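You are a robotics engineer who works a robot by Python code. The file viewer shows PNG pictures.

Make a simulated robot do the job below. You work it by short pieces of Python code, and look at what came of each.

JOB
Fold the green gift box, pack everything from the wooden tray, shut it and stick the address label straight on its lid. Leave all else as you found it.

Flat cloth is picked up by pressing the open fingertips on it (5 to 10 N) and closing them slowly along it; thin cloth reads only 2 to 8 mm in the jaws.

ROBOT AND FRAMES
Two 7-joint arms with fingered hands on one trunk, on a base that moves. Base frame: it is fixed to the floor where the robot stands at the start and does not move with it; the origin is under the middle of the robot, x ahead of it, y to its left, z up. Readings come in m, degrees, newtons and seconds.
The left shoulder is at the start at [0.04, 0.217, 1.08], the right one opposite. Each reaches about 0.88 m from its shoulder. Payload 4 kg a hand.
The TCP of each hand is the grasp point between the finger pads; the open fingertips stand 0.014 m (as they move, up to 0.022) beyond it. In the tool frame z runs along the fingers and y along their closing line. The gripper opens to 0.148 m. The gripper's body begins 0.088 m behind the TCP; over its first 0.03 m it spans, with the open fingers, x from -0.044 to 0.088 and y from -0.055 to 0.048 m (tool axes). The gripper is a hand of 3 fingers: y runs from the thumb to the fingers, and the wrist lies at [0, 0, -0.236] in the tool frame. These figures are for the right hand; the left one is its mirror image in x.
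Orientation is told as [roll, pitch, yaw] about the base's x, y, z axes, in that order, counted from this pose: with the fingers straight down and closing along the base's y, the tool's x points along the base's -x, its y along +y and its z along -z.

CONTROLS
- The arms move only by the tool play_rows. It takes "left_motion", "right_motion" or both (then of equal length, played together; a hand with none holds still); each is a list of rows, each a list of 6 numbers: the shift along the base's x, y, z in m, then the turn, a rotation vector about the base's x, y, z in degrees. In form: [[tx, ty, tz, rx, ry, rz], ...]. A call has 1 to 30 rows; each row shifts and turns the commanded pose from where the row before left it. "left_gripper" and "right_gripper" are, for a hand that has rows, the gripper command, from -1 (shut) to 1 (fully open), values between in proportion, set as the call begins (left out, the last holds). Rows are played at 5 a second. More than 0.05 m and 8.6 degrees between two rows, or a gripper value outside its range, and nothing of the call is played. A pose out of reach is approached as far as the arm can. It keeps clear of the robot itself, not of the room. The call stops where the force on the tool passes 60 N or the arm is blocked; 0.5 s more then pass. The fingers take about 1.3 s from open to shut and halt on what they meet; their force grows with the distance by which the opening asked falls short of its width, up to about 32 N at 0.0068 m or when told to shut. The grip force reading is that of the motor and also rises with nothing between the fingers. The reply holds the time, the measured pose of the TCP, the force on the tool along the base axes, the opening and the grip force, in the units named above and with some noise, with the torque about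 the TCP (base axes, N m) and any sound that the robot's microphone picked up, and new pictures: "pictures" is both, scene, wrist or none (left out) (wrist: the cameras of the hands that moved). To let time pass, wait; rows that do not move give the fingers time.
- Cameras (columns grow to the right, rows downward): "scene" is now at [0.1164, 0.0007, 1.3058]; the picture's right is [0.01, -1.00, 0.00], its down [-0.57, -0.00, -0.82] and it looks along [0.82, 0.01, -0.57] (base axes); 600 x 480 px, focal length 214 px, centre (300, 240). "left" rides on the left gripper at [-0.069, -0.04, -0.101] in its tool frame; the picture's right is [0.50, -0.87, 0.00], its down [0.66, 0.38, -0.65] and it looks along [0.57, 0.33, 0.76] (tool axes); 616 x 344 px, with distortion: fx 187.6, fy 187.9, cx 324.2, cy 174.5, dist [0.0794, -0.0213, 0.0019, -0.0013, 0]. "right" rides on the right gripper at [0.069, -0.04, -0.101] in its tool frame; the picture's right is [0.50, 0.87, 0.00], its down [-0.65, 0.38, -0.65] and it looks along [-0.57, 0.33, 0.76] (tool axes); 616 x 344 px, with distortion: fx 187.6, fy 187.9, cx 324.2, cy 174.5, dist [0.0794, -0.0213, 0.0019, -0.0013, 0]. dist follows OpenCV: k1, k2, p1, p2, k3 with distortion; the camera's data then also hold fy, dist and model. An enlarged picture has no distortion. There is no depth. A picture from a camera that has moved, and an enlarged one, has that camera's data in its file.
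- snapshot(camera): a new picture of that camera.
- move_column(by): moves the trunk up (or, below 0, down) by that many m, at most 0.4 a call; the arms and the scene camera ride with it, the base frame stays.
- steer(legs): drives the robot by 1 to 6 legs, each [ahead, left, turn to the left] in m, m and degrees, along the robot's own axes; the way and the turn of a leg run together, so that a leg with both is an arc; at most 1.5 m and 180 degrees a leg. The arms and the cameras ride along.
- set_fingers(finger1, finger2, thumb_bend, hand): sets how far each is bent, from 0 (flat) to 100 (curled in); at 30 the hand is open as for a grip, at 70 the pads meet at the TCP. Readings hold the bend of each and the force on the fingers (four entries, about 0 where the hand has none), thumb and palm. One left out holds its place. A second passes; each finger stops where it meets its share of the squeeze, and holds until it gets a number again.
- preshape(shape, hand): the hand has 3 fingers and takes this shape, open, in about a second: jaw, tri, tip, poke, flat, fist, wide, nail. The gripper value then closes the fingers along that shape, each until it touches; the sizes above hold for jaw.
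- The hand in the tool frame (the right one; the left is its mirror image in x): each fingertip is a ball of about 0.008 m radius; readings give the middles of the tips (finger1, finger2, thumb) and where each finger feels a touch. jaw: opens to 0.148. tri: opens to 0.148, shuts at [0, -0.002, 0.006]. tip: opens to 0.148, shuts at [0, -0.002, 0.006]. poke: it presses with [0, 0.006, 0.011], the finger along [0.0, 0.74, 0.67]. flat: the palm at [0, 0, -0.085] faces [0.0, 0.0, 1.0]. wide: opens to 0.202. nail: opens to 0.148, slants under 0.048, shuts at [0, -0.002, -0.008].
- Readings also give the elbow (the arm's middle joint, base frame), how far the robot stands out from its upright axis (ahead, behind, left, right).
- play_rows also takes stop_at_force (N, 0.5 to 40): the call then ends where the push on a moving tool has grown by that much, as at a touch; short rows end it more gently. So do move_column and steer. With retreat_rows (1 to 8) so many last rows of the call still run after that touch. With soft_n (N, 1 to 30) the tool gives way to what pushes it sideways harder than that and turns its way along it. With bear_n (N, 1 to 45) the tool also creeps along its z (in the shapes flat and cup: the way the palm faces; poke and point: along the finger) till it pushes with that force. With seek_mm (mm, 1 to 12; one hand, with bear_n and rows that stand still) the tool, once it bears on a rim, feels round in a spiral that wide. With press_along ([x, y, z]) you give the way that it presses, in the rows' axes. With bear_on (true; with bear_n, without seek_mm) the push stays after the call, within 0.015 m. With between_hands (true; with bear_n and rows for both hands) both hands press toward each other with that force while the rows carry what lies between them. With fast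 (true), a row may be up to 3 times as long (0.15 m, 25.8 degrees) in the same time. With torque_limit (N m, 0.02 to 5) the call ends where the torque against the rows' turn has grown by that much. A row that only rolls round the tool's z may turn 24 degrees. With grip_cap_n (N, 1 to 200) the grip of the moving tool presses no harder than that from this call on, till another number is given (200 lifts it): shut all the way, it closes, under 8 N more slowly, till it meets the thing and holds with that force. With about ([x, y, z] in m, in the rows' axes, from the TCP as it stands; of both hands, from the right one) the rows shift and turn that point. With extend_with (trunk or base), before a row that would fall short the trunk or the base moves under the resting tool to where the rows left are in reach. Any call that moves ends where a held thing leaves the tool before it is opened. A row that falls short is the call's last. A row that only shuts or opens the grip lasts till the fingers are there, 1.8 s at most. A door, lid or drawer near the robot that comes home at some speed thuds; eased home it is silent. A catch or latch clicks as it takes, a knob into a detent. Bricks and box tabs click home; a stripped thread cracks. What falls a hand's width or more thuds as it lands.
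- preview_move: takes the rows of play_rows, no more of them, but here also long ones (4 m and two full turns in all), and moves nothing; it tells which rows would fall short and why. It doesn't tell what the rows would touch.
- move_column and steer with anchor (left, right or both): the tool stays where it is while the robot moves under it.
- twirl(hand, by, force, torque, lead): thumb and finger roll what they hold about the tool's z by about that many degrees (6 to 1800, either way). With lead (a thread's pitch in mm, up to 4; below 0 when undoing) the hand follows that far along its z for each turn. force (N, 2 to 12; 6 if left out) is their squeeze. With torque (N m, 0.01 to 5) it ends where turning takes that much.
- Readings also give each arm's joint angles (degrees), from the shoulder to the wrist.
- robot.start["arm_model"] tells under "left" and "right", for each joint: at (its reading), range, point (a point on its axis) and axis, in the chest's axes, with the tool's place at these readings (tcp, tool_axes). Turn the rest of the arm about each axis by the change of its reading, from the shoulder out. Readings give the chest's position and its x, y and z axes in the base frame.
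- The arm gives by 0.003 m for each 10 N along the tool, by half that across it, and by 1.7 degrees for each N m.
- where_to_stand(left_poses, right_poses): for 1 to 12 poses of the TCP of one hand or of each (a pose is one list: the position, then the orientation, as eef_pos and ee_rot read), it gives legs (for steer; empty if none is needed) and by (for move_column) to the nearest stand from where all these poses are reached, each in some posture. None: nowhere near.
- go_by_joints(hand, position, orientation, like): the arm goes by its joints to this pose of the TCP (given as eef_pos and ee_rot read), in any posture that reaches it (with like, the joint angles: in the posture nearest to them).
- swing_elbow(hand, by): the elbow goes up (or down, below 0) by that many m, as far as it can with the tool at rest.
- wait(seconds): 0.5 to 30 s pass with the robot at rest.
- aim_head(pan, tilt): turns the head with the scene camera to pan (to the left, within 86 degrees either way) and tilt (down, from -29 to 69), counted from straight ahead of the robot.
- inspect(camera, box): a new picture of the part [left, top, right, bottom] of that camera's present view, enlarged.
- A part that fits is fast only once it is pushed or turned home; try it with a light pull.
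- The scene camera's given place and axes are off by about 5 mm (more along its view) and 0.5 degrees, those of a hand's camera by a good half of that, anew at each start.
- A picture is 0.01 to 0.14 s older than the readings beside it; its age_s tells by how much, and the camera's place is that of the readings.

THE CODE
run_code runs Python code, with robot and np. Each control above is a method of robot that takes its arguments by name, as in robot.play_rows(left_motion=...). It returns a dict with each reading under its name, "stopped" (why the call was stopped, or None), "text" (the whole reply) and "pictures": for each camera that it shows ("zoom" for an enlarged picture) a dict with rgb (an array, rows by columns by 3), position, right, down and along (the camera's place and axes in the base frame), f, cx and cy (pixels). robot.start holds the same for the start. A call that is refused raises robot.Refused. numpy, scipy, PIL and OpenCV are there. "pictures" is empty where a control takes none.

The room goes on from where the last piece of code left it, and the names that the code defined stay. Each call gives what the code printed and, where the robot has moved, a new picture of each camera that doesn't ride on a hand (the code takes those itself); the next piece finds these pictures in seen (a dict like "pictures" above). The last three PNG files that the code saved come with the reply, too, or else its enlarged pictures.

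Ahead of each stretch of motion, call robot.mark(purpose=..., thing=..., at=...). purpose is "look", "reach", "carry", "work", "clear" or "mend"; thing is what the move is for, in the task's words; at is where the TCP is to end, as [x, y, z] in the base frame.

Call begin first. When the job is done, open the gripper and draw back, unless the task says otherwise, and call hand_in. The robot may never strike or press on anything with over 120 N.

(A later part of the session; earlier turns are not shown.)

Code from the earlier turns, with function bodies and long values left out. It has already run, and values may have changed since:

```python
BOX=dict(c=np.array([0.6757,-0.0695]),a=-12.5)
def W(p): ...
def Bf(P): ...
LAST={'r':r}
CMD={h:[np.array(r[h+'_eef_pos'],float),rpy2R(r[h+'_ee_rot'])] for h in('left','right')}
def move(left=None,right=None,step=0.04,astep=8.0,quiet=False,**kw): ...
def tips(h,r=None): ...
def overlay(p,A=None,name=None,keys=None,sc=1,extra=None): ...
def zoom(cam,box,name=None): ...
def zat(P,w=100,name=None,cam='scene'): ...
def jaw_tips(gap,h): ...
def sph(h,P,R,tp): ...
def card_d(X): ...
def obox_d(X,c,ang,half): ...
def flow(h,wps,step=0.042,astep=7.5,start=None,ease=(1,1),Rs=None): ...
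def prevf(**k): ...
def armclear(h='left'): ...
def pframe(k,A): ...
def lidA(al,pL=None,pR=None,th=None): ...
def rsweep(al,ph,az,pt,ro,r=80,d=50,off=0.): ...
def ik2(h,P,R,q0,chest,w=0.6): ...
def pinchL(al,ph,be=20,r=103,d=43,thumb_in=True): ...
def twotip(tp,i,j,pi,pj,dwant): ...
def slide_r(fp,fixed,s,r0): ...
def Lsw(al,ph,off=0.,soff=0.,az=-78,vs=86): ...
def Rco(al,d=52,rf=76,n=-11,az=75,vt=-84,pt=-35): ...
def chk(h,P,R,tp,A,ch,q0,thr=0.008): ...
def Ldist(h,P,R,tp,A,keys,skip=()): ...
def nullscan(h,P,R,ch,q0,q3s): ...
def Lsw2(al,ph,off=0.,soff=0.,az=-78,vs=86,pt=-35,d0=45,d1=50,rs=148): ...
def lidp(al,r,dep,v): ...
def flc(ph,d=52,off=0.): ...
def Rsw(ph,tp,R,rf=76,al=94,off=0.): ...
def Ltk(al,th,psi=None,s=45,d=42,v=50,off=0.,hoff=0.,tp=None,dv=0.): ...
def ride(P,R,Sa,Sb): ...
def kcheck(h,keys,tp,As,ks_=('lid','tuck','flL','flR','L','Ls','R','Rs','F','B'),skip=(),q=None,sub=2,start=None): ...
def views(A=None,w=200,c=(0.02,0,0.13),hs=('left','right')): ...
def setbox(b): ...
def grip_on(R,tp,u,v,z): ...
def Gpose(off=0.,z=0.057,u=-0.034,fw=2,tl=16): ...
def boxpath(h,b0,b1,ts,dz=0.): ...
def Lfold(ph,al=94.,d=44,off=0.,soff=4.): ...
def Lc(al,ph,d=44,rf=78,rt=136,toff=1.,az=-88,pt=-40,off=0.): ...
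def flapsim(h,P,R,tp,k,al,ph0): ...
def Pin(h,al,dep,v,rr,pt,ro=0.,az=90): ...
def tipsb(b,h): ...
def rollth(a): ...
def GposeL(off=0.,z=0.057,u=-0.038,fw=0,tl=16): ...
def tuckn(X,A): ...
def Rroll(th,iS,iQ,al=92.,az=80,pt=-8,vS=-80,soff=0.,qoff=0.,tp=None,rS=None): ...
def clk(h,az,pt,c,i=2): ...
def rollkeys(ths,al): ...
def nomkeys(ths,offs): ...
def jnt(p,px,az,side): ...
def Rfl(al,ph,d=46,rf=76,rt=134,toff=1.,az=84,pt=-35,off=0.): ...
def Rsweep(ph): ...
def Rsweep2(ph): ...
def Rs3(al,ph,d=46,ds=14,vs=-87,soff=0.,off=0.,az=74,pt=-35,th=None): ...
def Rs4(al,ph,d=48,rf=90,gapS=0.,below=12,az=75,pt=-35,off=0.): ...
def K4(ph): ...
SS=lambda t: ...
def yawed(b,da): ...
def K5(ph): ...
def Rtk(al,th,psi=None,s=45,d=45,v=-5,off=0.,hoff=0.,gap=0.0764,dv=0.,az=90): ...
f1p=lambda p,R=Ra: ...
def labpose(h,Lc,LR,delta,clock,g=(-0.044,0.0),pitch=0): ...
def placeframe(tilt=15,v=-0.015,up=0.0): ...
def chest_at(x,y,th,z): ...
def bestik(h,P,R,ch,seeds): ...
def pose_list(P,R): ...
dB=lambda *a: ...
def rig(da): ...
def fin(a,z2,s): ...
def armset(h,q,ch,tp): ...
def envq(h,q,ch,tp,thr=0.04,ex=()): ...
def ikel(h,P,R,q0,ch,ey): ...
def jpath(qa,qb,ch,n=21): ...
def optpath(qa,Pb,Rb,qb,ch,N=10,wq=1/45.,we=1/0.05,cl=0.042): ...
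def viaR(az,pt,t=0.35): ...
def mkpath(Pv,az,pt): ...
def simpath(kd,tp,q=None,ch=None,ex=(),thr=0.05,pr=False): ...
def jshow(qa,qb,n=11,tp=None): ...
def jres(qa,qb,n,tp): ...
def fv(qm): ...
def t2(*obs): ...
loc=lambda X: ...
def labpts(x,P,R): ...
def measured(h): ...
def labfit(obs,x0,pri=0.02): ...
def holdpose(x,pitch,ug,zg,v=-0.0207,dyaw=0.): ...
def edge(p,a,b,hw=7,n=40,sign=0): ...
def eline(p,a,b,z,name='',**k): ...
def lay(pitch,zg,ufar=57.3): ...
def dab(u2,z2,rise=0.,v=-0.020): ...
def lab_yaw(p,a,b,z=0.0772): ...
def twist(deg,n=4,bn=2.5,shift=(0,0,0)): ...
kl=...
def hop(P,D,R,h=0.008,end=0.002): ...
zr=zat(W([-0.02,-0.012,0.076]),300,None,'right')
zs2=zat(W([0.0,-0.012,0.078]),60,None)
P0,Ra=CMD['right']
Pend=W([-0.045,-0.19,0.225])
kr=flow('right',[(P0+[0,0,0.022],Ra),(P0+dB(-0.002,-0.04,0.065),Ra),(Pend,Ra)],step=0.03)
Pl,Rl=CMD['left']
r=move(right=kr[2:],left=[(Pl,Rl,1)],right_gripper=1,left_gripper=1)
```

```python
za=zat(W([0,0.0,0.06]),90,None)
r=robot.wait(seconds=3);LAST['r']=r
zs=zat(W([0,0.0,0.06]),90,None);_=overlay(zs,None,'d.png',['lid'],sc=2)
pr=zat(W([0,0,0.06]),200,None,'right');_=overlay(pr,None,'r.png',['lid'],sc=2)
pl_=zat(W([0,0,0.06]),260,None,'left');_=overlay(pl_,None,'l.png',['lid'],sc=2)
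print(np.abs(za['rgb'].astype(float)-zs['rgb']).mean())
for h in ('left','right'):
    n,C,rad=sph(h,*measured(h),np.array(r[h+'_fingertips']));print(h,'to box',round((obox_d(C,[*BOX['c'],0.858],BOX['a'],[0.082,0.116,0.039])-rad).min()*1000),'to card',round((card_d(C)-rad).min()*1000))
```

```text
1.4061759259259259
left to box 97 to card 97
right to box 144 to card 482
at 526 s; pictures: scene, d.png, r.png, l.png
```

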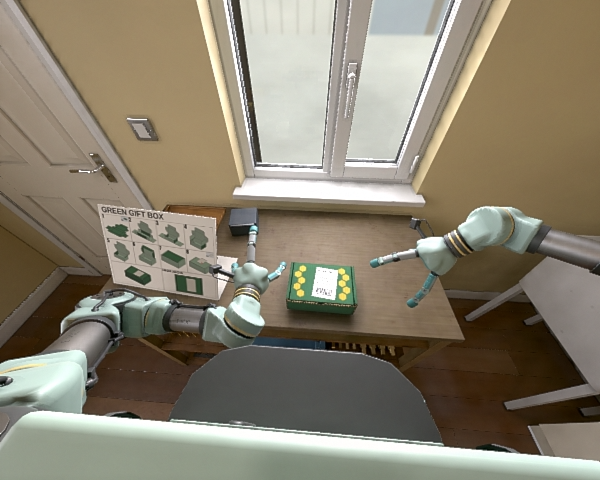

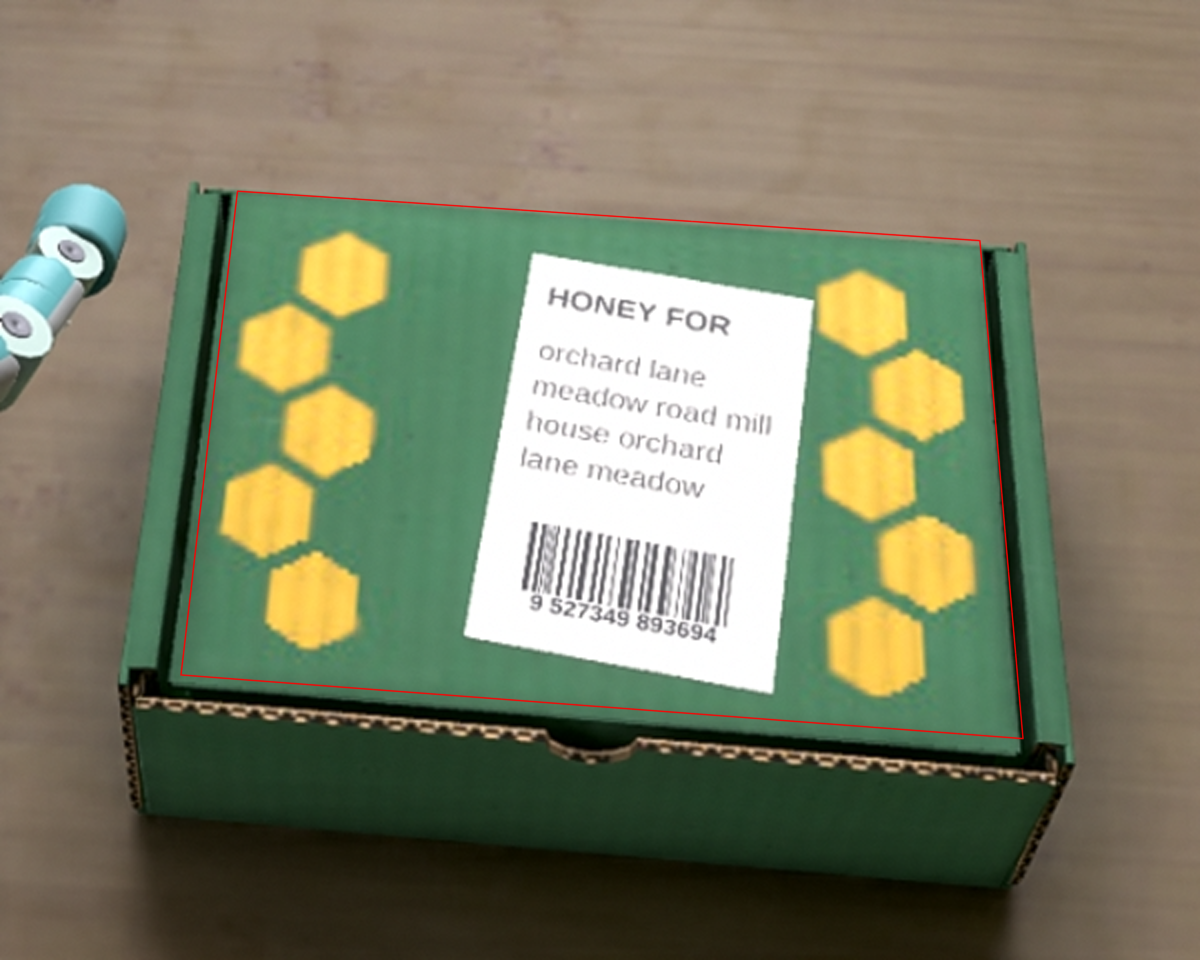

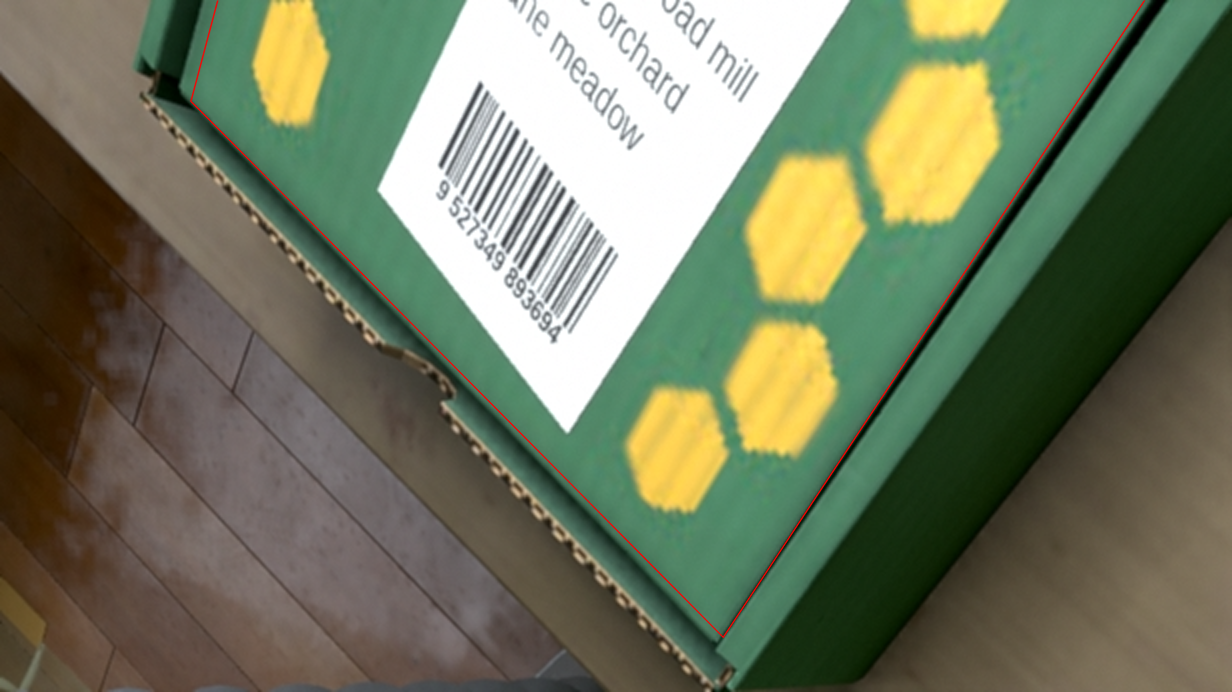

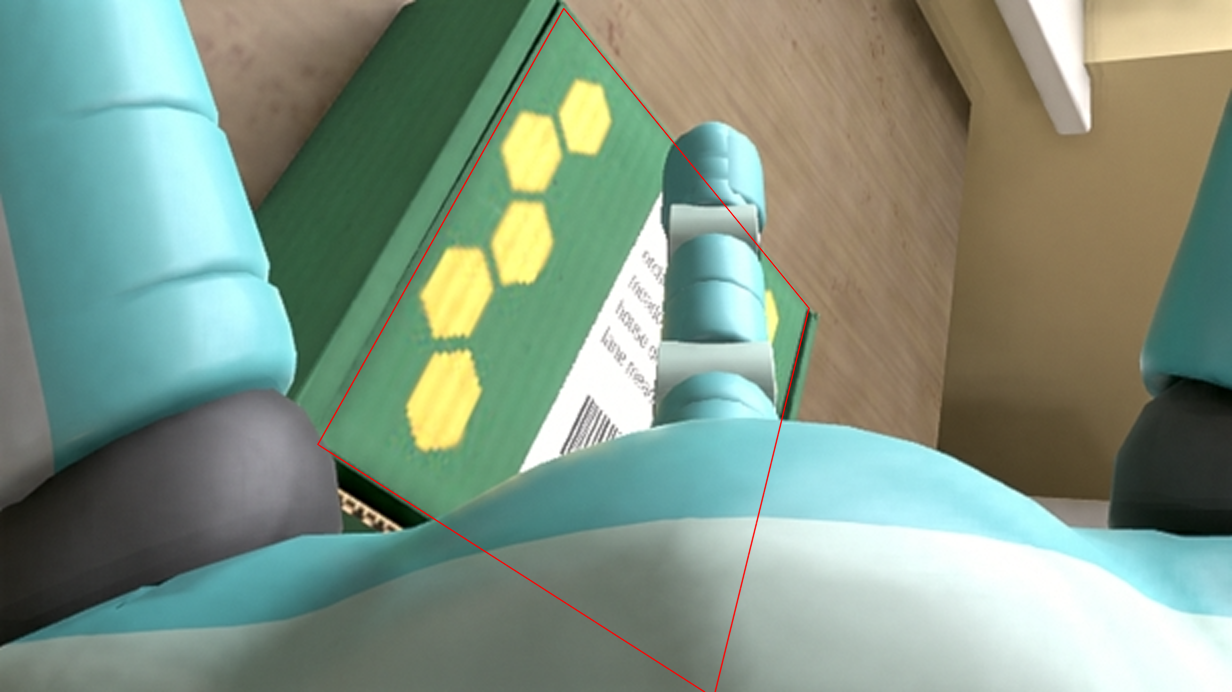

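Request:
hand_in()

```text
Handed in.
```

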